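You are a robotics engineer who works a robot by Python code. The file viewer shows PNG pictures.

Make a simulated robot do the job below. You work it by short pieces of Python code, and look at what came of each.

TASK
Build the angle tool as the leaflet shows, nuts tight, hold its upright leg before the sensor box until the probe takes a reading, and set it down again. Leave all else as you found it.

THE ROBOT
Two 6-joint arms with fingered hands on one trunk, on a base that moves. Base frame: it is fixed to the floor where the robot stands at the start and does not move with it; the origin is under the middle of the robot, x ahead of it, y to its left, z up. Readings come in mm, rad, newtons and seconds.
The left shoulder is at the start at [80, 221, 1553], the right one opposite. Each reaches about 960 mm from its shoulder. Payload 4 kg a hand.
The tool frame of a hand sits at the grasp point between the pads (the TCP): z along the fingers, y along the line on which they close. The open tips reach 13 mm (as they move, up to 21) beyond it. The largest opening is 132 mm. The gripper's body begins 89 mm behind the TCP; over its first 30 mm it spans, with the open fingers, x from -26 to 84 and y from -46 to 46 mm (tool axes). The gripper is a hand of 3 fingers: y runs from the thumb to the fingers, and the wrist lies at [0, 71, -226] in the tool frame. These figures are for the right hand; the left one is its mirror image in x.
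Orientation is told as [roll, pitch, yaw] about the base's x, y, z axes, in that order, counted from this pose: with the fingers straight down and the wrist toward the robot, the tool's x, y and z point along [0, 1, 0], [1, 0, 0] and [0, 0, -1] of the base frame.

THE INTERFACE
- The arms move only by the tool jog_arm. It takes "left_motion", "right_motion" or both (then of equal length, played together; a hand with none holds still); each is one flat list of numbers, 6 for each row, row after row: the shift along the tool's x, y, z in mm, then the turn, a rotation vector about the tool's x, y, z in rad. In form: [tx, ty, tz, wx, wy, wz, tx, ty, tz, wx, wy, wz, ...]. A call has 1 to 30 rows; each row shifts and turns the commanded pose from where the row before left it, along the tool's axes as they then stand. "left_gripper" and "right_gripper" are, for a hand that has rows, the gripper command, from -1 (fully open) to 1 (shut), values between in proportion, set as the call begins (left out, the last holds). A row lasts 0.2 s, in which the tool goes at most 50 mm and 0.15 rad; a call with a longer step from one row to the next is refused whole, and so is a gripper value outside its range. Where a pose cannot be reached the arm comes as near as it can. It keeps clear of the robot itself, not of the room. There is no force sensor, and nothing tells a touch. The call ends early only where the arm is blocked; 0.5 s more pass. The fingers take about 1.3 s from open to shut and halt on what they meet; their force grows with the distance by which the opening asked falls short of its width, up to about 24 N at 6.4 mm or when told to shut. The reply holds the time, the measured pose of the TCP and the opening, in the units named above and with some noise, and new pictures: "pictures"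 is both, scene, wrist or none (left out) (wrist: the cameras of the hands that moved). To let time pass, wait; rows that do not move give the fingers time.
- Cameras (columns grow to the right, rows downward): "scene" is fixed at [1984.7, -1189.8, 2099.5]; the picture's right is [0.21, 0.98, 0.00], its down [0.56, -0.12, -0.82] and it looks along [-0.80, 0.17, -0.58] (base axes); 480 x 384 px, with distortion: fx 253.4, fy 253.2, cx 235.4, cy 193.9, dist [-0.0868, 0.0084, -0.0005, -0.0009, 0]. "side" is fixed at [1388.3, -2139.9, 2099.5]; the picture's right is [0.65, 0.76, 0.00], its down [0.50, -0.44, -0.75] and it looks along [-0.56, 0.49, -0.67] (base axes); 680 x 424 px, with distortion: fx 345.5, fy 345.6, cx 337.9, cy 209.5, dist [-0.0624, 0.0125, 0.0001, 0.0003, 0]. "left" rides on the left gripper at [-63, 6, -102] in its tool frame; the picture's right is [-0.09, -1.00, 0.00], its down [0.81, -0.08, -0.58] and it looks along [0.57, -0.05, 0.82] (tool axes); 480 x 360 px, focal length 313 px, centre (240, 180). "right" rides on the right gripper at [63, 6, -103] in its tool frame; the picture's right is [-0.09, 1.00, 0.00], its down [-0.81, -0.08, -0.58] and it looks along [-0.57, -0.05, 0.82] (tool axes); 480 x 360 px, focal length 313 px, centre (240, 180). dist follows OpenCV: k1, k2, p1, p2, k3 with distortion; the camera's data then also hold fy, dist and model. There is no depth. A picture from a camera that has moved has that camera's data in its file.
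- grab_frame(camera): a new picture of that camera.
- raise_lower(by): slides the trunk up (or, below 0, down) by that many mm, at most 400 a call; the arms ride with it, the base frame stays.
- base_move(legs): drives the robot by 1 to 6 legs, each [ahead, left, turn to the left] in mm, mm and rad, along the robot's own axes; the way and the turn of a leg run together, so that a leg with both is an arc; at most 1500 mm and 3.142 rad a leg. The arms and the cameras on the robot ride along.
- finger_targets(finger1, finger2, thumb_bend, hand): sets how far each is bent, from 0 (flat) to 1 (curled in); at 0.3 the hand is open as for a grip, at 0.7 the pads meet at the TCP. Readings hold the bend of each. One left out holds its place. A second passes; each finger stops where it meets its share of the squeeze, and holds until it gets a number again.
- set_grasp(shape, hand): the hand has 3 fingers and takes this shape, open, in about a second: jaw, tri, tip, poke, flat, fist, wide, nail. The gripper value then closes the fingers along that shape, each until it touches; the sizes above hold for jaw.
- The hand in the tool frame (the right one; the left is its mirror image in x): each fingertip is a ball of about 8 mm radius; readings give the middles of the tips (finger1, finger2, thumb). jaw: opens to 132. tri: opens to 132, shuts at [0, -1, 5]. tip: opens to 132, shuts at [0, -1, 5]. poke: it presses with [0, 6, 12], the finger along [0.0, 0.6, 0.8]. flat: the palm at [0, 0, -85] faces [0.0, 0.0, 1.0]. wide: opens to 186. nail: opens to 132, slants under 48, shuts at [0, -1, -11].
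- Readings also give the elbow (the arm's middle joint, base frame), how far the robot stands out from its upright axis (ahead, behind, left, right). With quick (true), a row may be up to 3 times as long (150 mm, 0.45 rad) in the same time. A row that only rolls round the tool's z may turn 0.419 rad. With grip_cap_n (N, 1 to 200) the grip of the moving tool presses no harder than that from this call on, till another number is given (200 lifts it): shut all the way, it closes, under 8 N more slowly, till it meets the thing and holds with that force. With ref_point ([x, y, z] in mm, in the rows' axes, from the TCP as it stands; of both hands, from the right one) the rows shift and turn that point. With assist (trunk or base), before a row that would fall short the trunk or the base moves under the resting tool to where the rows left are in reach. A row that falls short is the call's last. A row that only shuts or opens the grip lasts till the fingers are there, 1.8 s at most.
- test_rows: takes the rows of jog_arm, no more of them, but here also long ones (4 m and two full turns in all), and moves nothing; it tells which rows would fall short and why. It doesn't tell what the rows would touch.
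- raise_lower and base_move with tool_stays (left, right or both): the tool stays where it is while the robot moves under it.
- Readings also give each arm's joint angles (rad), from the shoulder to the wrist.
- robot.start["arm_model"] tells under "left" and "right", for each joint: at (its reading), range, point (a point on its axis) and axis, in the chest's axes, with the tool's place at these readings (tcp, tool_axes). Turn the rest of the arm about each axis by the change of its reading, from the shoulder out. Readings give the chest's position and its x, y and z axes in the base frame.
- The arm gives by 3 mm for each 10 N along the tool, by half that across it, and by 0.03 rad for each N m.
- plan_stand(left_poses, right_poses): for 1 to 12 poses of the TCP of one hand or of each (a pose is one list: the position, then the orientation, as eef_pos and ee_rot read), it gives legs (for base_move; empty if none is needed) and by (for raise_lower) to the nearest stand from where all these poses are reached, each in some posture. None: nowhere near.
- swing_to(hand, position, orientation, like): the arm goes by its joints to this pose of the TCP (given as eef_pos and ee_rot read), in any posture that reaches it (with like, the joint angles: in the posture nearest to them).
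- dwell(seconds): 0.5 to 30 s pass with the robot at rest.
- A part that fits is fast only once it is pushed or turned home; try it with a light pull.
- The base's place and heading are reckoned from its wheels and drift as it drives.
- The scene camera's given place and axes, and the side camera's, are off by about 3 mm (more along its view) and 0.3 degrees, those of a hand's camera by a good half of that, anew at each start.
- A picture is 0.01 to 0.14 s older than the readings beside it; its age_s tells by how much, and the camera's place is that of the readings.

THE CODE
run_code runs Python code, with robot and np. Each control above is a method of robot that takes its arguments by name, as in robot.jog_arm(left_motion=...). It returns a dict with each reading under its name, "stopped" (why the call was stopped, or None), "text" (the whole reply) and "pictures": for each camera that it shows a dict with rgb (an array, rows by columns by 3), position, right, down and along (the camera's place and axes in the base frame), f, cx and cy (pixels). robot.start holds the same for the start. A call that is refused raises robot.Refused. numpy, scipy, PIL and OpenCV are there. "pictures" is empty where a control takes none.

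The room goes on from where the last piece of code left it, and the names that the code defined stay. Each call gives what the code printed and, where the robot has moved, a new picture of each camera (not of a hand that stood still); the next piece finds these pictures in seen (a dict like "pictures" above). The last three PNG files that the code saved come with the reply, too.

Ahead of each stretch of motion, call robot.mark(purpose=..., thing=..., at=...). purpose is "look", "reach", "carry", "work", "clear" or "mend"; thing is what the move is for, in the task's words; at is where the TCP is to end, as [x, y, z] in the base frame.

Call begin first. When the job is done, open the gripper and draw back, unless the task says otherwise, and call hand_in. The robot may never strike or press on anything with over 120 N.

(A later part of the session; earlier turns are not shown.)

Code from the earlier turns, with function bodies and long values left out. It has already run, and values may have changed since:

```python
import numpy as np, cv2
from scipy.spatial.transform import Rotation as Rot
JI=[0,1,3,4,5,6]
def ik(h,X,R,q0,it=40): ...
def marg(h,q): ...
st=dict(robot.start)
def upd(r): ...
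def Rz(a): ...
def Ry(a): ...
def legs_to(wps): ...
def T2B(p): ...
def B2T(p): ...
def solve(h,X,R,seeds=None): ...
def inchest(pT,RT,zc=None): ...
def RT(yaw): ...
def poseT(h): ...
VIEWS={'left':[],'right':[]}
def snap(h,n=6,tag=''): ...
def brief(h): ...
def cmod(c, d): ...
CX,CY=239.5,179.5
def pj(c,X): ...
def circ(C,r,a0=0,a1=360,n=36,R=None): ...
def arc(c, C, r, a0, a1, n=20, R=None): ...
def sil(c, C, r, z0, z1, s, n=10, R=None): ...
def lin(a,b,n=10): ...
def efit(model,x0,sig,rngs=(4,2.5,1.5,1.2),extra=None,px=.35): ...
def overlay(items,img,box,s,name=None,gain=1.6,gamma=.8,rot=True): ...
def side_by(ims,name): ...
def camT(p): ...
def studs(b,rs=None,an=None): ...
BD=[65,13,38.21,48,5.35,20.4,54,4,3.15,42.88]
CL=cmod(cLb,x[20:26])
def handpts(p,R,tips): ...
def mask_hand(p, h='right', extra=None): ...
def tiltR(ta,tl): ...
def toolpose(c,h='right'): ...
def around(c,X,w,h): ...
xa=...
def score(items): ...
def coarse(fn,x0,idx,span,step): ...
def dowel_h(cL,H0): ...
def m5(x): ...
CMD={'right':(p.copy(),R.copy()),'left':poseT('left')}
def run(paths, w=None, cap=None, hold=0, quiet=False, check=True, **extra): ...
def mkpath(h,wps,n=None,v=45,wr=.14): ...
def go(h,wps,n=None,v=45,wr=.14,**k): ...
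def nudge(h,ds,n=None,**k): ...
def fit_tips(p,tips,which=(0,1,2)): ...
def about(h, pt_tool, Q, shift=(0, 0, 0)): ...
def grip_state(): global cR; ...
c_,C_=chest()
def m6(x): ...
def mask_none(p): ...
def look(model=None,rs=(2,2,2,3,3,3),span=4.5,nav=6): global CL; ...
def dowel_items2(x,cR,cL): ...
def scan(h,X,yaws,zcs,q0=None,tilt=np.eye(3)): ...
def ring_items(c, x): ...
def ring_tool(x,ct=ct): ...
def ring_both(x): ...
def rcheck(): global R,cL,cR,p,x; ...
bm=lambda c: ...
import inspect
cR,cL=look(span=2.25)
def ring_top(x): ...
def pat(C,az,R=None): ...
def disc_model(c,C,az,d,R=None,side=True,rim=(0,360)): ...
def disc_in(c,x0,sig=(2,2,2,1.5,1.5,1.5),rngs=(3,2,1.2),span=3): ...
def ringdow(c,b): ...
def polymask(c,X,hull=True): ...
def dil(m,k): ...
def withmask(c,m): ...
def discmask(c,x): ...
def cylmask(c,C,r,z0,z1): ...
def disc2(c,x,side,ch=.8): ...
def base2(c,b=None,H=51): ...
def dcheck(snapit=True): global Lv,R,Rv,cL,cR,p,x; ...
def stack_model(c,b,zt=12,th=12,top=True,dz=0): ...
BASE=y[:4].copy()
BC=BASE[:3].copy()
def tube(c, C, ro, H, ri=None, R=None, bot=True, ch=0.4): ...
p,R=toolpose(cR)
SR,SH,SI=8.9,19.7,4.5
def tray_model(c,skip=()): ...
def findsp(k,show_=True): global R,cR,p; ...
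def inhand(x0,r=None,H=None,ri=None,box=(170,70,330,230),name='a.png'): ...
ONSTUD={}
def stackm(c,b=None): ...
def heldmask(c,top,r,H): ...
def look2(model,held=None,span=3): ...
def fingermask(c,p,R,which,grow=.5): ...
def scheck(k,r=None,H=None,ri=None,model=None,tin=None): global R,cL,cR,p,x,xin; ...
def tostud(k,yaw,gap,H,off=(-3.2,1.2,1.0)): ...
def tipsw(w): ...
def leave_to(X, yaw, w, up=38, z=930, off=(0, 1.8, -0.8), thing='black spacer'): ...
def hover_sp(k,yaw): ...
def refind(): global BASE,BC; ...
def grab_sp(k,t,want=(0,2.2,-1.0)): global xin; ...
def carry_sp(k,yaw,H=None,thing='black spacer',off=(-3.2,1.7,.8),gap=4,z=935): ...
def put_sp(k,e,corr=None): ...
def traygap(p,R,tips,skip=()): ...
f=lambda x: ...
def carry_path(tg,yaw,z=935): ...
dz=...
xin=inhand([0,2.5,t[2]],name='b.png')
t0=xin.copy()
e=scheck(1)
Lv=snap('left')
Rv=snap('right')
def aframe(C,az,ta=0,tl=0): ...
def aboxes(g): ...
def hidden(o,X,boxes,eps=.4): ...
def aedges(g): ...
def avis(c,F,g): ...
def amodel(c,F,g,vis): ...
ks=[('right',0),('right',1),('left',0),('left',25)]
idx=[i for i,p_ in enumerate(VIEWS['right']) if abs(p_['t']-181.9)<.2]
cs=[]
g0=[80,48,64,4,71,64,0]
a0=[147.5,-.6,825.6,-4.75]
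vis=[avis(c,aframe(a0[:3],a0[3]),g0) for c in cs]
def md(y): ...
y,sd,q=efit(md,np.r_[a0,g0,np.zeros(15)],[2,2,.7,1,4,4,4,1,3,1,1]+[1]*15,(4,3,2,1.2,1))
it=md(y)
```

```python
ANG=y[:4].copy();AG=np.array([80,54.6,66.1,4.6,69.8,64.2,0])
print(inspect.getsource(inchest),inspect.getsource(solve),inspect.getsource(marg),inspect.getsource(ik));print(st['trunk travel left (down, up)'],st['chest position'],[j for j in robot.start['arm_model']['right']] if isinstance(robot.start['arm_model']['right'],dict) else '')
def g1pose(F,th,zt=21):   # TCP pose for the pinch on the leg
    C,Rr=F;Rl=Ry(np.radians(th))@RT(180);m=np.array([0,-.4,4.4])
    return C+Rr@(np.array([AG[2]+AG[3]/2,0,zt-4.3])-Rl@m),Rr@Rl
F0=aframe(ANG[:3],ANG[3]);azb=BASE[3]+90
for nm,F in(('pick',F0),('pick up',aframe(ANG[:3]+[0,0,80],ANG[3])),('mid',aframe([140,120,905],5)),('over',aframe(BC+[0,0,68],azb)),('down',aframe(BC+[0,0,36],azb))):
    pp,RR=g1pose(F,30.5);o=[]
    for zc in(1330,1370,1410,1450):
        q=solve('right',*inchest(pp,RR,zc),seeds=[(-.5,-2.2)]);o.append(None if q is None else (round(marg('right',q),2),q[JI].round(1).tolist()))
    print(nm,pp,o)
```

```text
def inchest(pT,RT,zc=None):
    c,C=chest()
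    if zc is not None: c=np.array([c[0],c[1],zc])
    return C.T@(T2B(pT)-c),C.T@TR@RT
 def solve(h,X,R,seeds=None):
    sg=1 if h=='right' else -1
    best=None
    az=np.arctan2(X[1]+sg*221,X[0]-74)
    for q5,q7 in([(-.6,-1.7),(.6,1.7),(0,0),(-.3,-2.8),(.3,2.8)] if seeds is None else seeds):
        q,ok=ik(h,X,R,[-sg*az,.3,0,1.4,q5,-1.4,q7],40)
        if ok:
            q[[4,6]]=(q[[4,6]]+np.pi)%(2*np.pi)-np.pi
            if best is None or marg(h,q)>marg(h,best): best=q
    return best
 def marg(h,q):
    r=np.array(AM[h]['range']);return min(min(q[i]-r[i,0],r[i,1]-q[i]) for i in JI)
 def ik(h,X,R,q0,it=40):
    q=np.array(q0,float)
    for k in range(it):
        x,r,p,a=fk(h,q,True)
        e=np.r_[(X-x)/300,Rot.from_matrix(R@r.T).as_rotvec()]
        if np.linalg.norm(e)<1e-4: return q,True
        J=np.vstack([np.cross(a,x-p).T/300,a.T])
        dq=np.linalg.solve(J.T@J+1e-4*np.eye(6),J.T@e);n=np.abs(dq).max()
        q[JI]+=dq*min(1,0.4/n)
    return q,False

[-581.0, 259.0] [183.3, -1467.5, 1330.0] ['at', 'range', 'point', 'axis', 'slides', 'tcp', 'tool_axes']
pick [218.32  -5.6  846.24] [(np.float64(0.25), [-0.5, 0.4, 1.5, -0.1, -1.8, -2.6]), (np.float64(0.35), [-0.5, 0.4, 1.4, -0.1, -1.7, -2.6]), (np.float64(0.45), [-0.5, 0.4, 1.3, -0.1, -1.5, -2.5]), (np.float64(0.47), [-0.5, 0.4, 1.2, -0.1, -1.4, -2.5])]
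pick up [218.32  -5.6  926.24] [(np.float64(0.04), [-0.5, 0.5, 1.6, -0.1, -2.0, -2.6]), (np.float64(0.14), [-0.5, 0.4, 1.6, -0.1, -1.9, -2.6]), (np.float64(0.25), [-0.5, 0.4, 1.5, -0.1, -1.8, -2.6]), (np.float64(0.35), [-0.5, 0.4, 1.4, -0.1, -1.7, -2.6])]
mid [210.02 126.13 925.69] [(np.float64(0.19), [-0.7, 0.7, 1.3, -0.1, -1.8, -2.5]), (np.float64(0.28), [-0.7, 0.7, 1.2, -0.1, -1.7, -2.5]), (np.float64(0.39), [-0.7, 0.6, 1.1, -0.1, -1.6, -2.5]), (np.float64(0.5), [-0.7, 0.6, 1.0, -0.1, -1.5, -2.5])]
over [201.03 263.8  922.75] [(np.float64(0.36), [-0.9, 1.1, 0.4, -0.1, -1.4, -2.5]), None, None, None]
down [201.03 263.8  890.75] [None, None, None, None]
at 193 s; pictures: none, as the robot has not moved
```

```python
def mg(h,X,RR,s,zc,seeds=None):
    q=solve(h,*inchest(np.array(X,float)-[-8,s,0],RR,zc),seeds=seeds or [(-.5,-2.2),(-.6,-1.2)]);
    return -9 if q is None else min(marg(h,q),q[3]-.25)
def yr(h,X,s,zc,ys=range(-150,241,10),thr=.05):
    ok=[];q=None
    for y_ in ys:
        Xc,Rc=inchest(np.array(X,float)-[-8,s,0],RT(y_),zc);q=solve(h,Xc,Rc,seeds=[(-.5,-2.2),(.5,2.2),(0,0)]);ok.append(q is not None and marg(h,q)>thr and q[3]>.3)
    return ''.join('#' if o else '.' for o in ok)
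S=studs(BASE)
print(' '*24+''.join('%-5d'%y_ for y_ in range(-150,241,50)))
for s in (230,300,370):
  for zc in (1420,1480,1540):
    print('s',s,'zc',zc,'G1',[round(mg('right',*g1pose(aframe(BC+[0,0,dz],azb),30.5),s,zc),2) for dz in(75,36)],'obs',round(mg('left',*CMD['left'],s,zc,[(.8,2.6),(-.8,-2.6)]),2))
    for nm,X in(('rear0',S[0]+[0,0,75]),('rear1',S[1]+[0,0,75]),('front2',S[2]+[0,0,60]),('w4',[204,-393,850]),('nut1',[147,-248,853])):
        print('   %-20s'%nm,yr('right',X,s,zc))
```

```text
-150 -100 -50  0    50   100  150  200  
s 230 zc 1420 G1 [np.float64(0.21), np.float64(0.21)] obs -0.04
   rear0                ..#########.................########..##
   rear1                #..########.................#########..#
   front2               #..#########.................########..#
   w4                   ######...........###########..##########
   nut1                 ####................#########..#########
s 230 zc 1480 G1 [np.float64(0.22), np.float64(0.22)] obs 0.06
   rear0                ..##########..............##########..##
   rear1                #..##########..............##########..#
   front2               #..##########..............##########..#
   w4                   #########.....###############.##########
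   nut1                 ######.............###########.#########
s 230 zc 1540 G1 [np.float64(0.23), np.float64(0.24)] obs 0.18
   rear0                ..############...........###########..##
   rear1                #..############..........############..#
   front2               #..############...........###########..#
   w4                   ###................##########.#########.
   nut1                 #########.......##############.#########
s 300 zc 1420 G1 [np.float64(0.1), np.float64(0.1)] obs 0.03
   rear0                .########..................########..###
   rear1                ..########..................########..##
   front2               #.#########.................#########.##
   w4                   ######.........#############..##########
   nut1                 ####...............##########.##########
s 300 zc 1480 G1 [np.float64(0.1), np.float64(0.11)] obs -0.05
   rear0                .##########...............##########.###
   rear1                ..##########...............#########..##
   front2               #.##########...............##########.##
   w4                   ###................#########.##########.
   nut1                 ######...........############.##########
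s 300 zc 1540 G1 [np.float64(0.11), np.float64(0.11)] obs -0.13
   rear0                .###########............############.###
   rear1                ..###########............###########..##
   front2               #.###########............############.##
   w4                   .......................#####.######.....
   nut1                 ###########.#################.##########
s 370 zc 1420 G1 [np.float64(-0.03), np.float64(-0.03)] obs 0.32
   rear0                ########...................########.####
   rear1                .########..................########..###
   front2               .########..................#########.###
   w4                   #...................########.########...
   nut1                 ####..............##########..##########
s 370 zc 1480 G1 [np.float64(-0.03), np.float64(-0.02)] obs 0.29
   rear0                ##########...............##########.####
   rear1                .#########................#########..###
   front2               .##########...............##########.###
   w4                   .......................#####.#####......
   nut1                 ######.........#############..##########
s 370 zc 1540 G1 [np.float64(-0.02), np.float64(-0.02)] obs 0.24
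   rear0                ###########.............###########.####
   rear1                .###########.............###########.###
   front2               .###########.............###########.###
   w4                   ........................................
   nut1                 #########....###############.###########
at 193 s; pictures: none, as the robot has not moved
```

```python
def boxgap(P_,r,F,boxes):
    X=(P_-F[0])@F[1];g=[]
    for lo,hi in boxes:
        d=np.maximum(np.array(lo)-X,X-np.array(hi));g.append(np.where((d>0).any(1),np.linalg.norm(np.maximum(d,0),axis=1),d.max(1))-r)
    return np.min(g,0)
for th in (26,28,30,32,34):
  for zt in (19,23):
    pp,RR=g1pose(F0,th,zt)
    for w in np.arange(12,-4,-.25):
        P_,r=handpts(pp,RR,tipsw(w));g=boxgap(P_,r,F0,aboxes(AG))
        if g[0]+g[54]<-2.6:break
    print(th,zt,'w',w,'tips',g[[0,54]].round(1),'mid link',g[9:27].min().round(1),'thumb over table',round((P_[54:,2]-r[54:]).min()-821.4,1),'finger over plate',round((P_[:27,2]-r[:27]).min()-825.5,1))
pp,RR=g1pose(F0,30.5,21)
for dz in range(70,-1,-10):
    P_,r=handpts(pp+[0,0,dz],RR,tipsw(28));g=boxgap(P_,r,F0,aboxes(AG));print(dz,g[:54].min().round(1),g[54:].min().round(1),end=' | ')
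print();print([round(mg('right',pp+[-8,0,dz],RR,0,zc),2) for zc in(1330,1540) for dz in(0,68,90)],[round(mg('left',CMD['left'][0]+[0,0,0],CMD['left'][1],s,1540,[(.8,2.6)]),2) for s in(0,100,180,230,250)])
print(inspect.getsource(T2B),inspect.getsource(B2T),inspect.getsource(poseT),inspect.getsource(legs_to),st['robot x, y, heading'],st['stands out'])
```

```text
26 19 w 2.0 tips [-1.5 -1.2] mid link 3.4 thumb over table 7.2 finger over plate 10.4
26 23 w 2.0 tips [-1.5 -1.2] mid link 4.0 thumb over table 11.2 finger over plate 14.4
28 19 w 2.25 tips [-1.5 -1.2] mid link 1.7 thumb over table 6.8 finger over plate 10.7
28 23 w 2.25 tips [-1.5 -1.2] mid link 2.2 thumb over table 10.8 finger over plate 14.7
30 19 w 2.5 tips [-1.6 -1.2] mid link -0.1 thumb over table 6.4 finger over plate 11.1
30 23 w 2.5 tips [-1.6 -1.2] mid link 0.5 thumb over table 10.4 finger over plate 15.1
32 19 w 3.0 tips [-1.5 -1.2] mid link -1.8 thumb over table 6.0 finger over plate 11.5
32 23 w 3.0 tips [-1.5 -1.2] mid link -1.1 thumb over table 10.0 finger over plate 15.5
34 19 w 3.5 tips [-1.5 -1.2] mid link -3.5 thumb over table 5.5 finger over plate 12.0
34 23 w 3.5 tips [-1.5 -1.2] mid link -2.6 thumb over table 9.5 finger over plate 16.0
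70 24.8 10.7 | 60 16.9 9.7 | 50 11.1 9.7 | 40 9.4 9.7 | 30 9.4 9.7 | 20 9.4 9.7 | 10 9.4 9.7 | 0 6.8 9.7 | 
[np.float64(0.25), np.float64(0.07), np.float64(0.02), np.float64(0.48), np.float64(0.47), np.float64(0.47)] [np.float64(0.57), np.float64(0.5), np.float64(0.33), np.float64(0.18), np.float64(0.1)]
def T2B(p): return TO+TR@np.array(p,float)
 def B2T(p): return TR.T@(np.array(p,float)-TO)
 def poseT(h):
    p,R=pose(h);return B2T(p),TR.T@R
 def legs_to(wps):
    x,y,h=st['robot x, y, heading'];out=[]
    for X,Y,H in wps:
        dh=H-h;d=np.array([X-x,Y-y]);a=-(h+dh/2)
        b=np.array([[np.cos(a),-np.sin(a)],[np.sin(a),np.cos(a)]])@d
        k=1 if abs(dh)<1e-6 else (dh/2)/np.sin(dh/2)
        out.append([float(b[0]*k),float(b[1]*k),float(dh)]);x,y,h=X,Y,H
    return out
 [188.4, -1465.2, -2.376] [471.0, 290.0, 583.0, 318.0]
at 193 s; pictures: none, as the robot has not moved
```

```python
def trunk(by,stay):
    z0=st['chest position'][2];r=upd(robot.raise_lower(by=by,**({'tool_stays':stay} if stay else {})));print(r['text'].split('\n')[0][:200])
    for h in('left','right'):
        if stay not in(h,'both'): CMD[h]=(CMD[h][0]+[0,0,by],CMD[h][1])
        brief(h);print('  cmd-read',CMD[h][0]-poseT(h)[0])
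robot.mark(purpose='clear',thing='black spacer',at=list(T2B(CMD['right'][0]+[0,0,75])))
trunk(75,'left')
pp,RR=g1pose(F0,31,21)
robot.mark(purpose='reach',thing='angle',at=list(T2B(pp)))
Rm=Rz(np.radians(-4.6))@Ry(np.radians(27))@RT(180)
go('right',[([213,60,936],Rm),(pp+[-1.5,1.5,70],RR)],w=28,wr=.11)
Rv=snap('right');Lv=snap('left')
side_by([overlay([],Rv,(0,0,480,360),2,gain=1.5),overlay([],Lv,(120,60,400,360),3,gain=1.2)],'a.png')
```

```text
time: 194.7
left T [117.51 367.81 921.4 ] rpy [ 26.87   0.11 179.79] w 131.9 q [ 0.93  0.01  1.97  0.82 -1.74  2.63] tips [[-11.8, 74.0, 5.2], [11.8, 74.1, 5.1], [0.1, -75.2, 3.1]] zc 1399.8 t 194.7
  cmd-read [ 0.08 -0.35  1.3 ]
right T [152.07 280.7  943.  ] rpy [  0.06   0.52 155.79] w 23.1 q [-1.15  0.77  0.95 -0.71 -1.68 -1.67] tips [[11.4, 20.0, 5.2], [-11.8, 20.2, 5.1], [0.4, -20.8, 3.9]] zc 1399.8 t 194.7
  cmd-read [-2.84 -0.64  1.61]
right T [221.09  -4.98 916.3 ] rpy [  0.23 -30.71 175.04] w 27.0 q [-0.52  0.41  1.5  -0.1  -1.77 -2.56] tips [[11.5, 21.9, 5.5], [-11.8, 22.1, 5.3], [0.2, -23.0, 4.4]] zc 1400.8 t 196.8
at 197 s; pictures: scene, right, side, a.png
```

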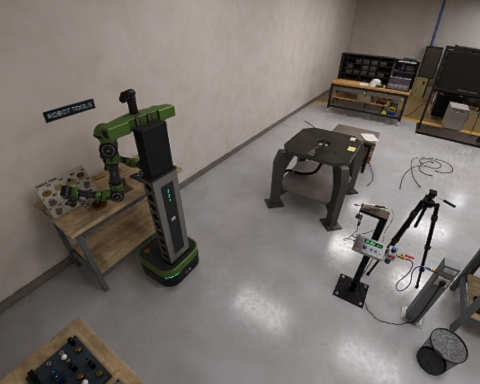

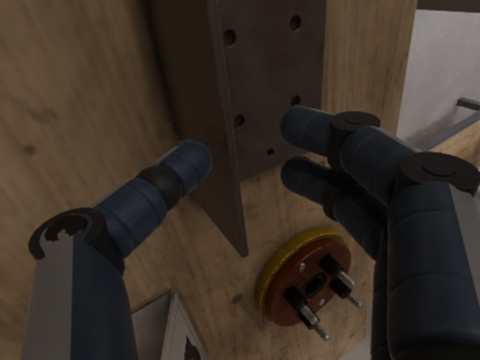

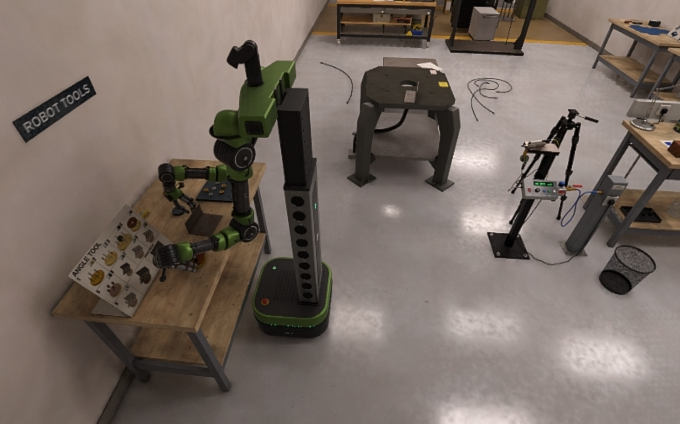

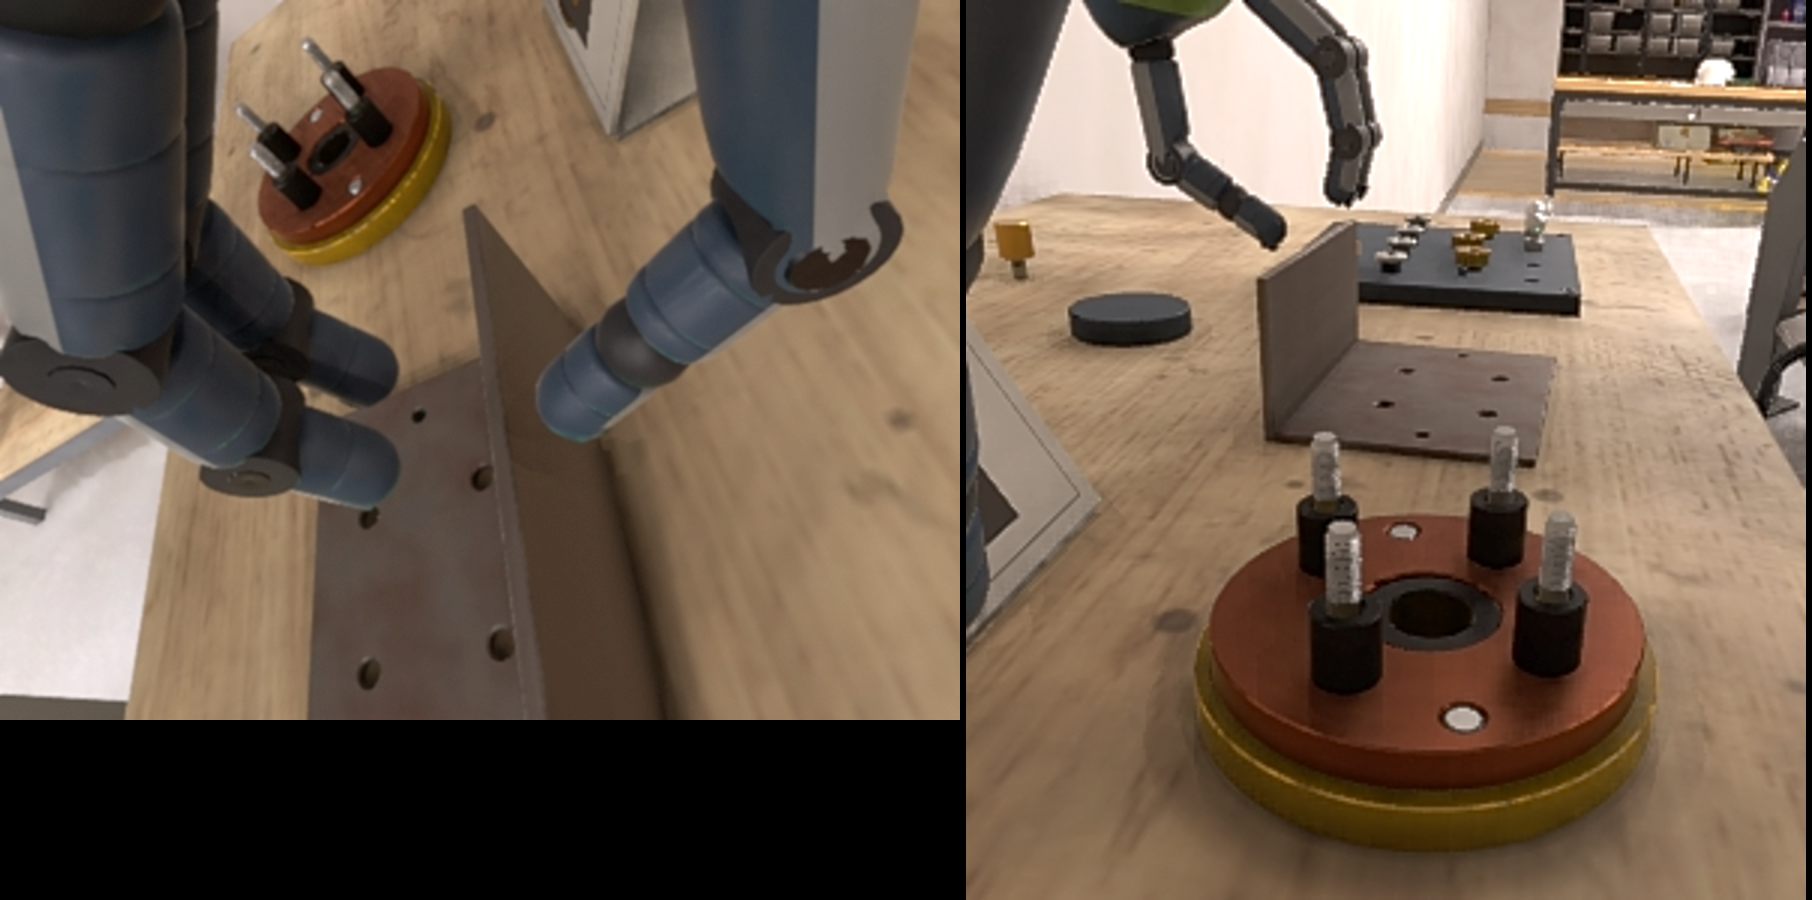

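```python
def stackm(c,b=None):
    b=BASE if b is None else b
    C=np.array(b[:3]);T_=C+[0,0,12.2];o=[arc(c,T_,59.5,110,250,24)]
    el=(c['o'][2]-C[2])/np.hypot(*(c['o']-C)[:2])
    if el<1.2: o+=[arc(c,C,65,-100,100,40),arc(c,C+[0,0,.2],60,-75,75,24)]
    else: o+=[arc(c,T_-[0,0,.4],59.9,-100,100,40),arc(c,C-[0,0,.3],65,-60,60,24)]
    o+=[circ(C+[0,0,11.2],12.3,n=20)]
    for k,s_ in enumerate(studs(b)):
        o+=[sil(c,s_,BD[7],38,51,1,6),sil(c,s_,BD[7],38,51,-1,6),arc(c,s_+[0,0,54],BD[8],130,230,5)]
        o+=[sil(c,s_,SR,14,30,1,8),sil(c,s_,SR,14,30,-1,8),arc(c,s_+[0,0,12.6],SR,-70,70,10)]
    return [(c,X) for X in o]
c0=camT(Rv);Rv['cam']=c0;c1=dict(CL,img=Lv);Lv['cam']=c1
c0=withmask(c0,dil(mask_hand(Rv),1));c1=withmask(c1,dil(mask_hand(Lv),1))
d1=coarse(lambda d:stackm(cmod(c1,d)),np.zeros(6),(0,1,2),(3,3,3),(1,1,1))
vis=[avis(c,F0,AG) for c in(c0,c1)]
d0=coarse(lambda d:amodel(cmod(c0,d),F0,AG,vis[0])+stackm(cmod(c0,d)),np.zeros(6),(0,1,2),(4,4,3),(1,1,1.5));print(d0,d1)
def md(y):
    a,b=cmod(c0,y[11:17]),cmod(c1,y[17:23]);F=aframe(y[:3],y[3])
    return amodel(a,F,y[4:11],vis[0])+amodel(b,F,y[4:11],vis[1])+stackm(a)+stackm(b)
y,sd,q=efit(md,np.r_[ANG,AG,d0,d1],[1,1,.5,.3,.4,.4,.4,.4,.4,.3,.2]+[2,2,2,4,4,4]*2,(2.5,1.5,1.2,1));print(y,sd,q)
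cR,cL=cmod(c0,y[11:17]),cmod(c1,y[17:23]);p,R=toolpose(cR);pp,RR=g1pose(aframe(y[:3],y[3]),31,21)
print('to go',pp-p,np.degrees(Rot.from_matrix(RR@R.T).as_rotvec()),'cmd-tool',CMD['right'][0]-p)
it=md(y);side_by([overlay(it,c0['img'],(140,0,380,360),3,gain=1.7),overlay(it,c1['img'],(160,70,330,300),5,gain=1.2)],'a.png')
```

```text
[ 0.  -1.  -1.5  0.   0.   0. ] [0. 1. 0. 0. 0. 0.]
[146.52  -4.21 824.38  -5.1   80.51  54.43  66.92   4.55  70.51  64.4   -0.1   -0.3   -6.24  -0.4   -2.05  -0.36  10.4    1.02   1.09  -0.14  -0.22  -3.22
   4.33] [0.25 0.25 0.16 0.07 0.17 0.12 0.12 0.09 0.12 0.19 0.14 0.38 0.37 0.37 1.04 0.95 0.93 0.26 0.13 0.21 0.73 0.98 0.91] (0.23, 897)
to go [ -3.47   0.12 -71.86] [ 0.25 -0.09  0.38] cmd-tool [-3.19  6.46 -0.7 ]
at 197 s; pictures: a.png
```

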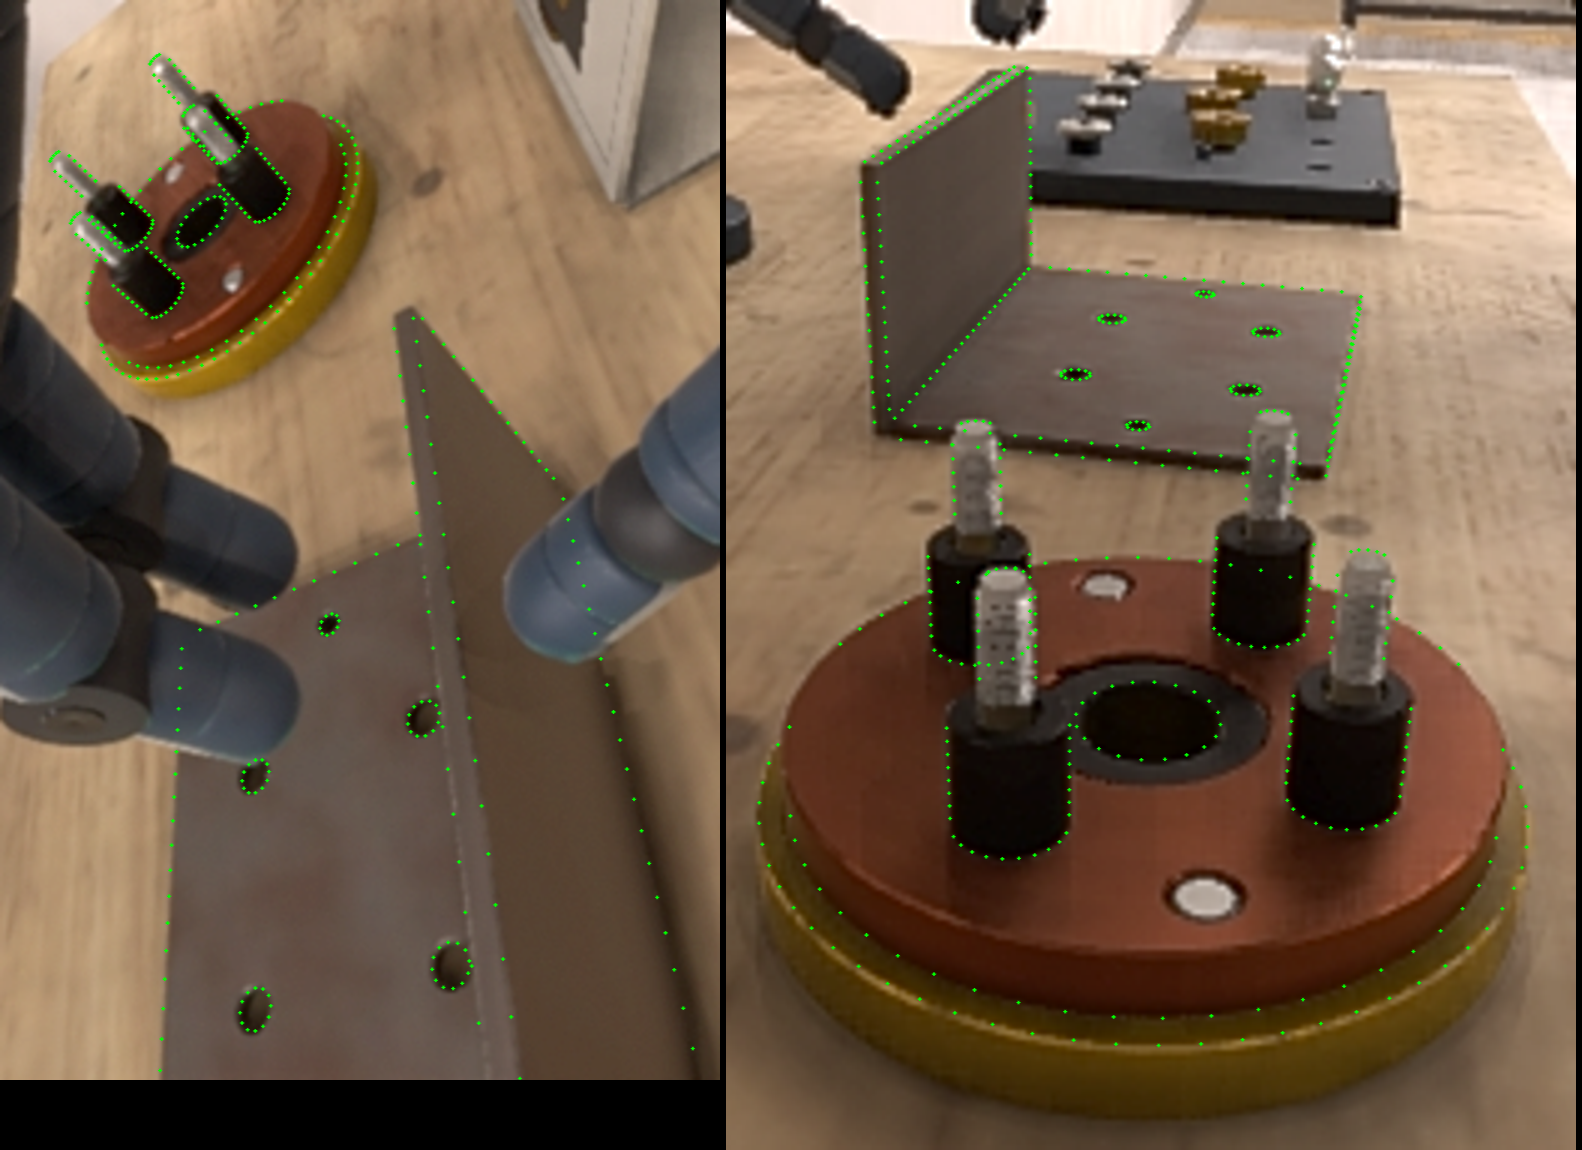

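```python
ANG=y[:4].copy();AG=np.array([80.2,54.5,66.5,4.6,70.2,64.2,0]);F0=aframe(ANG[:3],ANG[3])
Q=Rot.from_rotvec(np.radians([.2,0,.3])).as_matrix();p0,R0_=CMD['right']
go('right',[(p0+[-2.7,0,-15],Q@R0_),(p0+[-2.7,-.5,-71.5],Q@R0_)],n=[1,3])
def amask(c,F,g=None):
    m=np.zeros((360,480),bool)
    for lo,hi in aboxes(AG if g is None else g):
        X=np.array([[a,b,z] for a in(lo[0],hi[0]) for b in np.linspace(lo[1],hi[1],9) for z in(lo[2],hi[2])]);X=F[0]+X@F[1].T
        X=X[((X-c['o'])@c['M'])[:,2]>20]
        if len(X)>3: m|=polymask(c,X)
    return m
def acheck(x0,sig=(3,3,3,2,3,3),span=3,prior=(2,2,2,4,4,4),box=None,fix=False):
    # x: pattern centre (3), azimuth, tilt a, tilt l
    global cR,cL,p,R,xa,CL
    Rv=snap('right');Lv=snap('left');c0=camT(Rv);Rv['cam']=c0;c1=dict(CL,img=Lv);Lv['cam']=c1
    mR,mL=dil(mask_hand(Rv),1),dil(mask_hand(Lv),1);y=np.r_[x0,np.zeros(12)]
    for it_ in range(2):
        F=aframe(y[:3],*y[3:6]);a,b=cmod(c0,y[6:12]),cmod(c1,y[12:18]);vis=[avis(a,F,AG),avis(b,F,AG)]
        cs_=[withmask(c0,mR),withmask(c1,mL),withmask(c0,mR|dil(amask(a,F),3)),withmask(c1,mL|dil(amask(b,F),3))]
        def md(y):
            F=aframe(y[:3],*y[3:6]);return amodel(cmod(cs_[0],y[6:12]),F,AG,vis[0])+amodel(cmod(cs_[1],y[12:18]),F,AG,vis[1])+stackm(cmod(cs_[2],y[6:12]))+stackm(cmod(cs_[3],y[12:18]))
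        if it_==0 and span:
            y[12:18]=coarse(lambda d:stackm(cmod(cs_[3],d)),np.zeros(6),(0,1,2),(2,2,2),(1,1,1))
            f1=lambda x:amodel(cmod(cs_[1],y[12:18]),aframe(x[:3],*x[3:6]),AG,vis[1]);y[:6]=coarse(f1,y[:6],(0,2,4),(span,span,span),(1,1,1))
            f0=lambda d:amodel(cmod(cs_[0],d),aframe(y[:3],*y[3:6]),AG,vis[0]);y[6:12]=coarse(f0,np.zeros(6),(0,1,2),(3,4.5,3),(1,1.5,1))
        y,sd,q=efit(md,y,list(sig)+list(prior)+[1.5,1.5,1.5,3,3,3],(3,2) if it_==0 else (1.5,1))
    cR,cL=cmod(c0,y[6:12]),cmod(c1,y[12:18]);Rv['cam']=cR;Lv['cam']=cL;xa=y[:6];p,R=toolpose(cR);F=aframe(xa[:3],*xa[3:6])
    Rl=F[1].T@R;print('angle',xa,'sd',sd[:6],q,'\ncams',y[6:],'\nTCP in angle',F[1].T@(p-F[0]),'lean',np.degrees(np.arctan2(-Rl[0,2],-Rl[2,2])),'cmd-tool',CMD['right'][0]-p,np.degrees(Rot.from_matrix(CMD['right'][1]@R.T).as_rotvec()))
    it=[(dict(c,img=Rv if c['h']=='right' else Lv),X[~c['img']['mask'][tuple(np.clip(pj(c,X).round().astype(int),0,[479,359]).T[::-1])]]) for c,X in md(y)];it=[i for i in it if len(i[1])]
    side_by([overlay(it,Rv,(100,0,400,360),3,gain=1.7),overlay(it,Lv,box or around(cL,F[0]+F[1]@[10,0,35],70,75),7 if box is None else int(1080/(box[3]-box[1])),gain=1.3)],'a.png')
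    return xa
xa=acheck(np.r_[ANG,0,0],sig=(1,1,.5,.3,0,0))
P_,r=handpts(p,R,np.array(st['right_fingertips']));g=boxgap(P_,r,aframe(xa[:3],*xa[3:]),aboxes(AG));print(g[[0,27,54]],g[9:27].min())
```

```text
right T [216.51  -5.98 846.2 ] rpy [ -0.17 -30.88 175.73] w 27.0 q [-0.52  0.37  1.35 -0.09 -1.58 -2.55] tips [[11.5, 21.9, 5.5], [-11.8, 22.1, 5.3], [-0.3, -22.4, 3.5]] zc 1400.8 t 198.1
angle [145.94  -1.16 825.62  -5.09   0.     0.  ] sd [0.27 0.29 0.16 0.09 0.   0.  ] (0.19, 551) 
cams [-0.98 -1.22  0.34  4.21 -1.52 11.59  1.62  1.21  0.13  0.02 -5.65  3.92] 
TCP in angle [68.75  0.42 20.45] lean 31.26884076836658 cmd-tool [-0.31  2.23 -1.35] [ 0.46 -0.29  0.52]
[11.27 11.44  6.98] 7.690166711019849
at 198 s; pictures: scene, right, side, a.png
```

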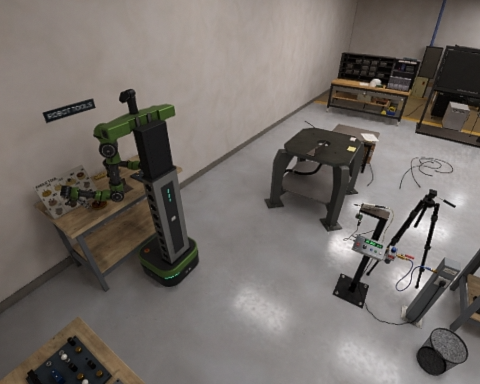

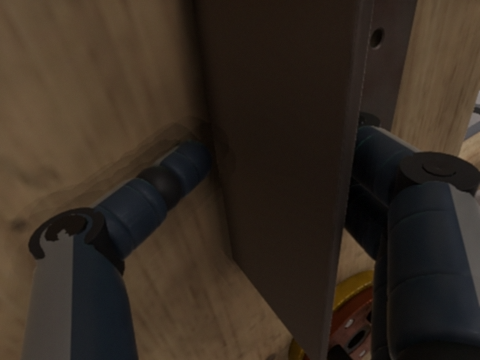

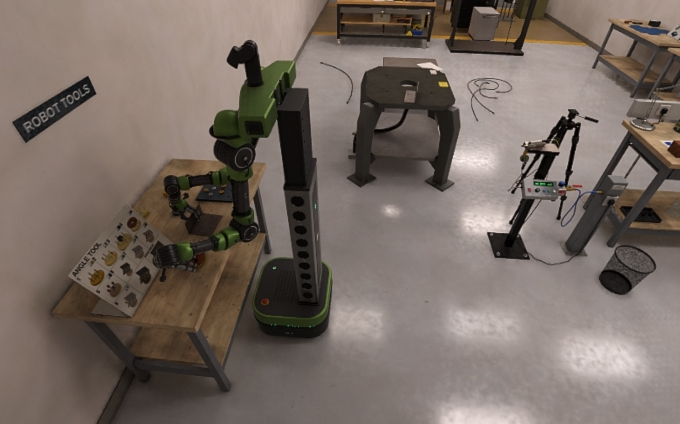

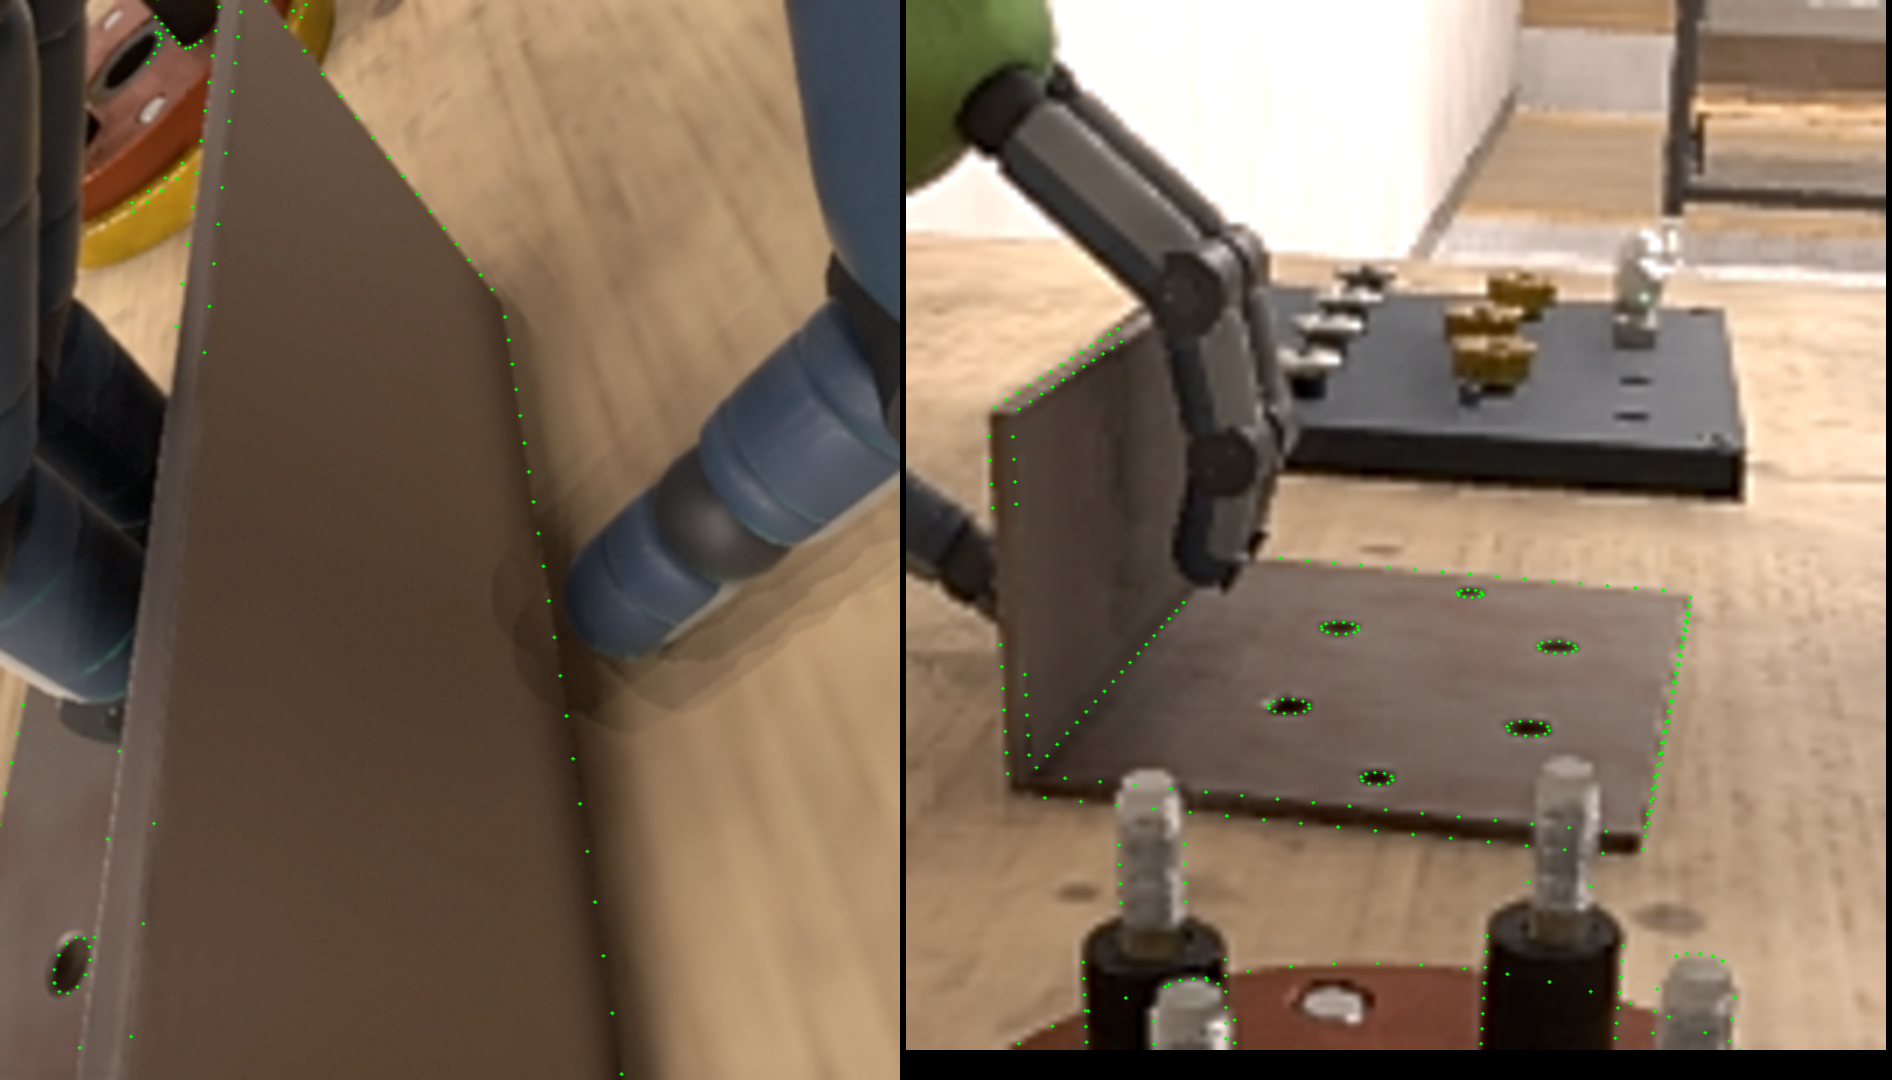

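```python
nudge('right',[[1.8,-.1,0]],n=[1],w=0,cap=200,hold=3)
xa=acheck(xa,sig=(2,2,1,1,2,1))
robot.mark(purpose='carry',thing='angle',at=list(T2B(g1pose(aframe(BC+[0,0,37],azb),31,21)[0])))
nudge('right',[[0,0,14]],n=[3])
xa=acheck(xa+[0,0,10,0,-1,0],span=5)
```

```text
right T [217.91  -5.53 844.9 ] rpy [ -0.17 -30.6  175.67] w 1.7 q [-0.52  0.37  1.34 -0.09 -1.58 -2.55] tips [[11.9, 9.9, 5.6], [-11.2, 8.6, 4.4], [0.0, -9.5, 4.2]] zc 1400.7 t 199.5
angle [145.99  -0.26 825.88  -4.98   0.12  -0.11] sd [0.29 0.35 0.28 0.1  0.11 0.09] (0.19, 514) 
cams [ -2.55  -1.68   3.89  -2.06 -11.33   0.63   1.69   1.37   0.27   0.44  -5.54   2.86] 
TCP in angle [70.86 -0.17 22.93] lean 30.027639020238897 cmd-tool [-0.67  1.91 -3.92] [0.18 0.84 0.58]
right T [217.35  -5.96 854.8 ] rpy [ -0.23 -29.97 175.61] w 2.5 q [-0.53  0.36  1.39 -0.1  -1.6  -2.55] tips [[12.8, 9.2, 5.2], [-11.2, 8.6, 4.4], [-0.5, -9.4, 3.2]] zc 1399.6 t 200.6
angle [146.1   -1.46 832.42  -5.38  -2.38   0.3 ] sd [0.29 0.33 0.29 0.1  0.11 0.09] (0.19, 530) 
cams [ -1.6   -4.43   3.69  -0.23 -12.45   4.69   1.56   1.16  -0.05  -0.58  -5.61   2.77] 
TCP in angle [71.59 -1.96 22.83] lean 31.988033976958764 cmd-tool [-0.23  5.28  0.5 ] [0.44 1.39 0.8 ]
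at 201 s; pictures: scene, right, side, a.png
```

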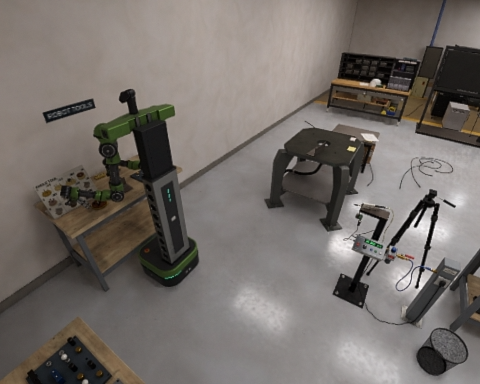

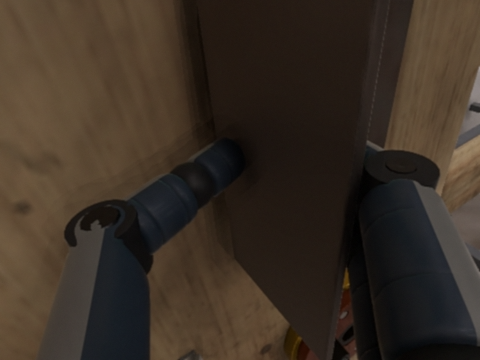

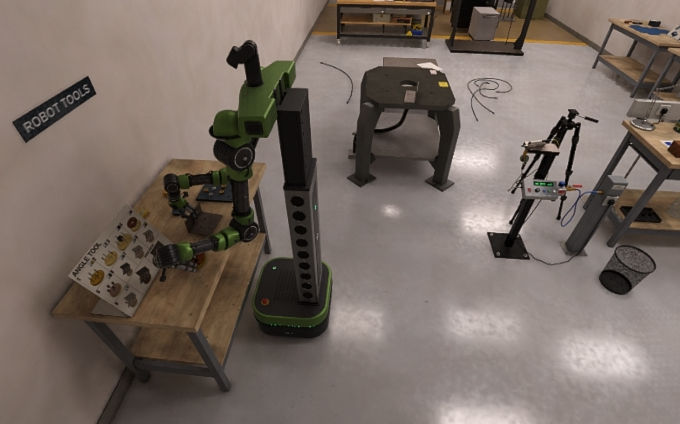

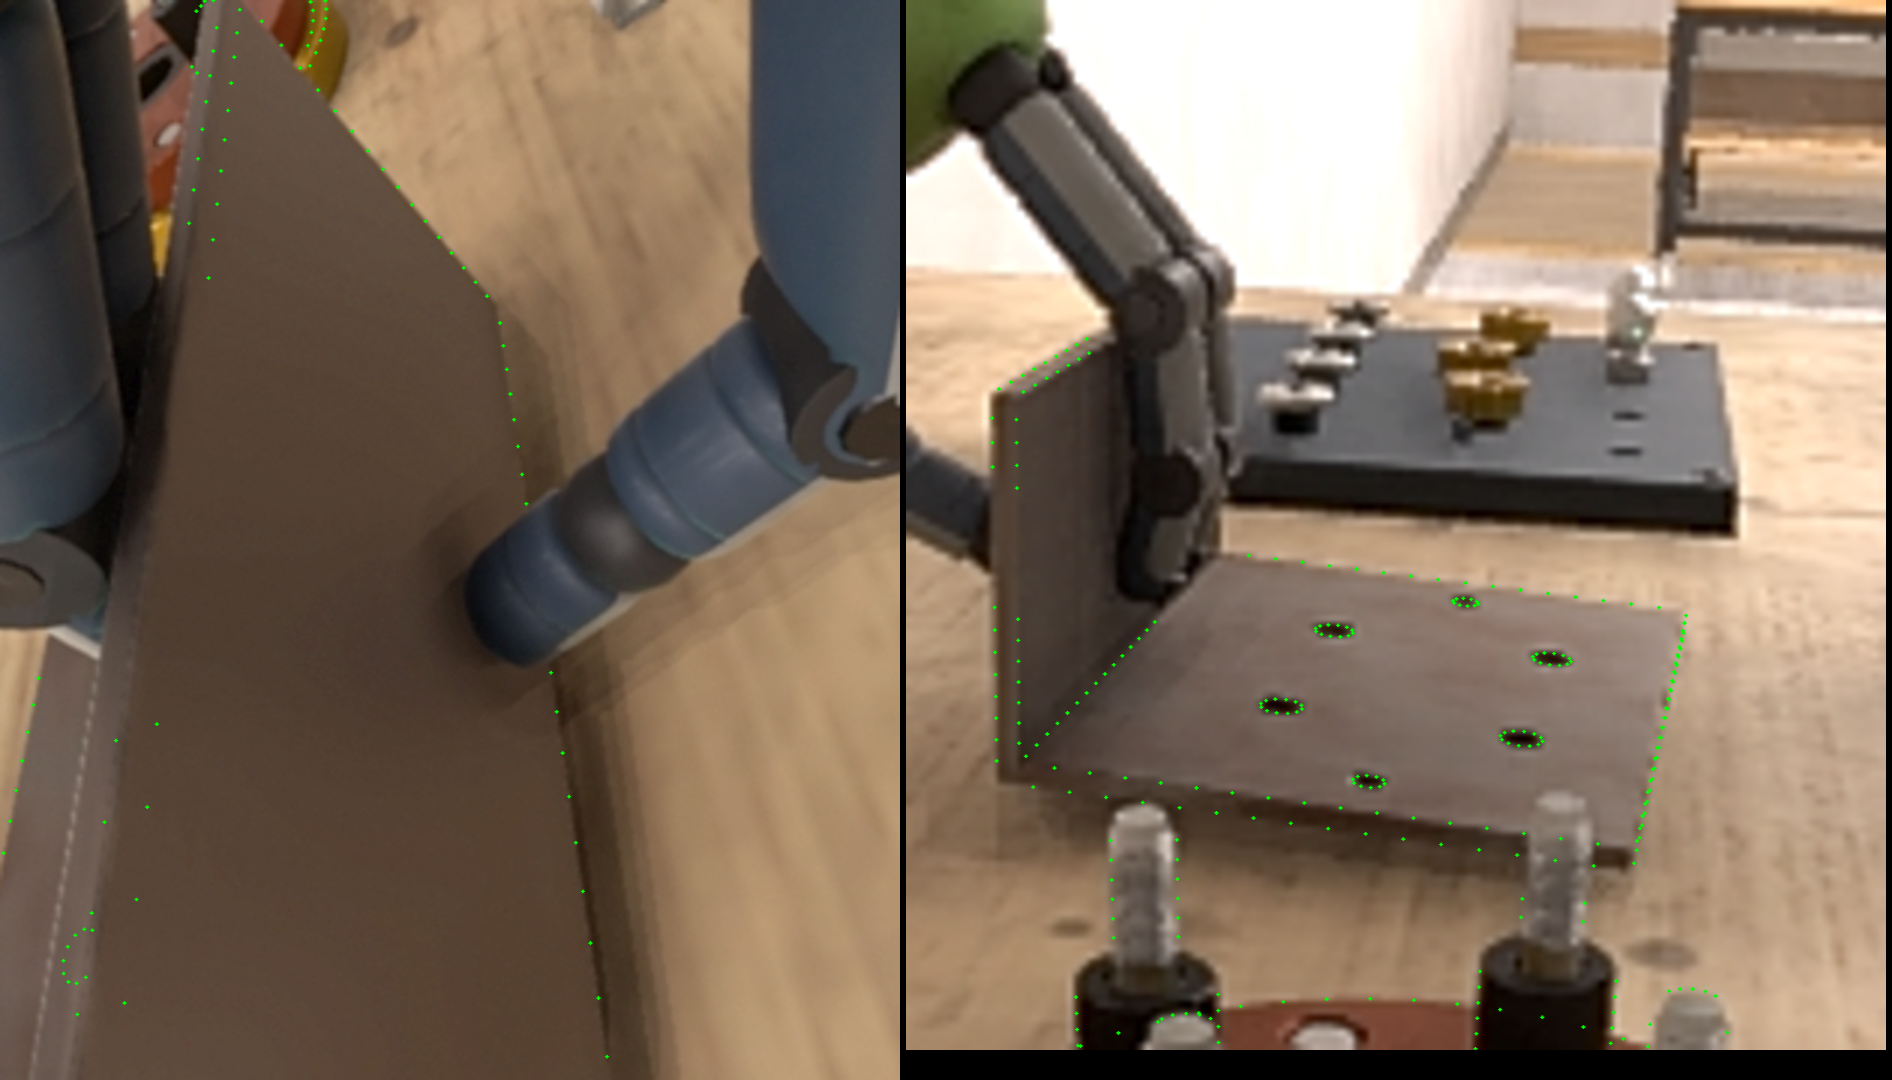

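```python
trunk(100,'left')
xa=acheck(xa+[0,0,100,0,0,0],span=5)
```

```text
time: 202.7
left T [118.14 368.32 922.5 ] rpy [ 26.99   0.11 179.85] w 131.9 q [ 0.93 -0.03  1.71  0.81 -1.54  2.41] tips [[-11.8, 74.0, 5.2], [11.8, 74.1, 5.1], [0.1, -75.2, 3.1]] zc 1500.6 t 202.7
  cmd-read [-0.55 -0.86  0.2 ]
right T [219.18  -5.23 958.  ] rpy [  0.   -30.94 175.61] w 2.5 q [-0.52  0.38  1.37 -0.09 -1.61 -2.55] tips [[12.8, 9.2, 5.2], [-11.2, 8.6, 4.4], [-0.5, -9.4, 3.2]] zc 1500.6 t 202.7
  cmd-read [-3.23  0.52  0.72]
angle [149.23  -4.01 926.03  -4.84   1.82  -0.4 ] sd [0.29 0.66 0.3  0.14 0.13 0.11] (0.28, 464) 
cams [-0.11 -1.24 -8.11 -8.97  3.1   0.49  1.12  1.54 -0.79 -1.1  -4.02  3.14] 
TCP in angle [67.84  5.65 27.21] lean 29.273610964998124 cmd-tool [-2.18 -0.41  7.65] [-0.36 -0.07  0.35]
at 203 s; pictures: scene, right, side, a.png
```

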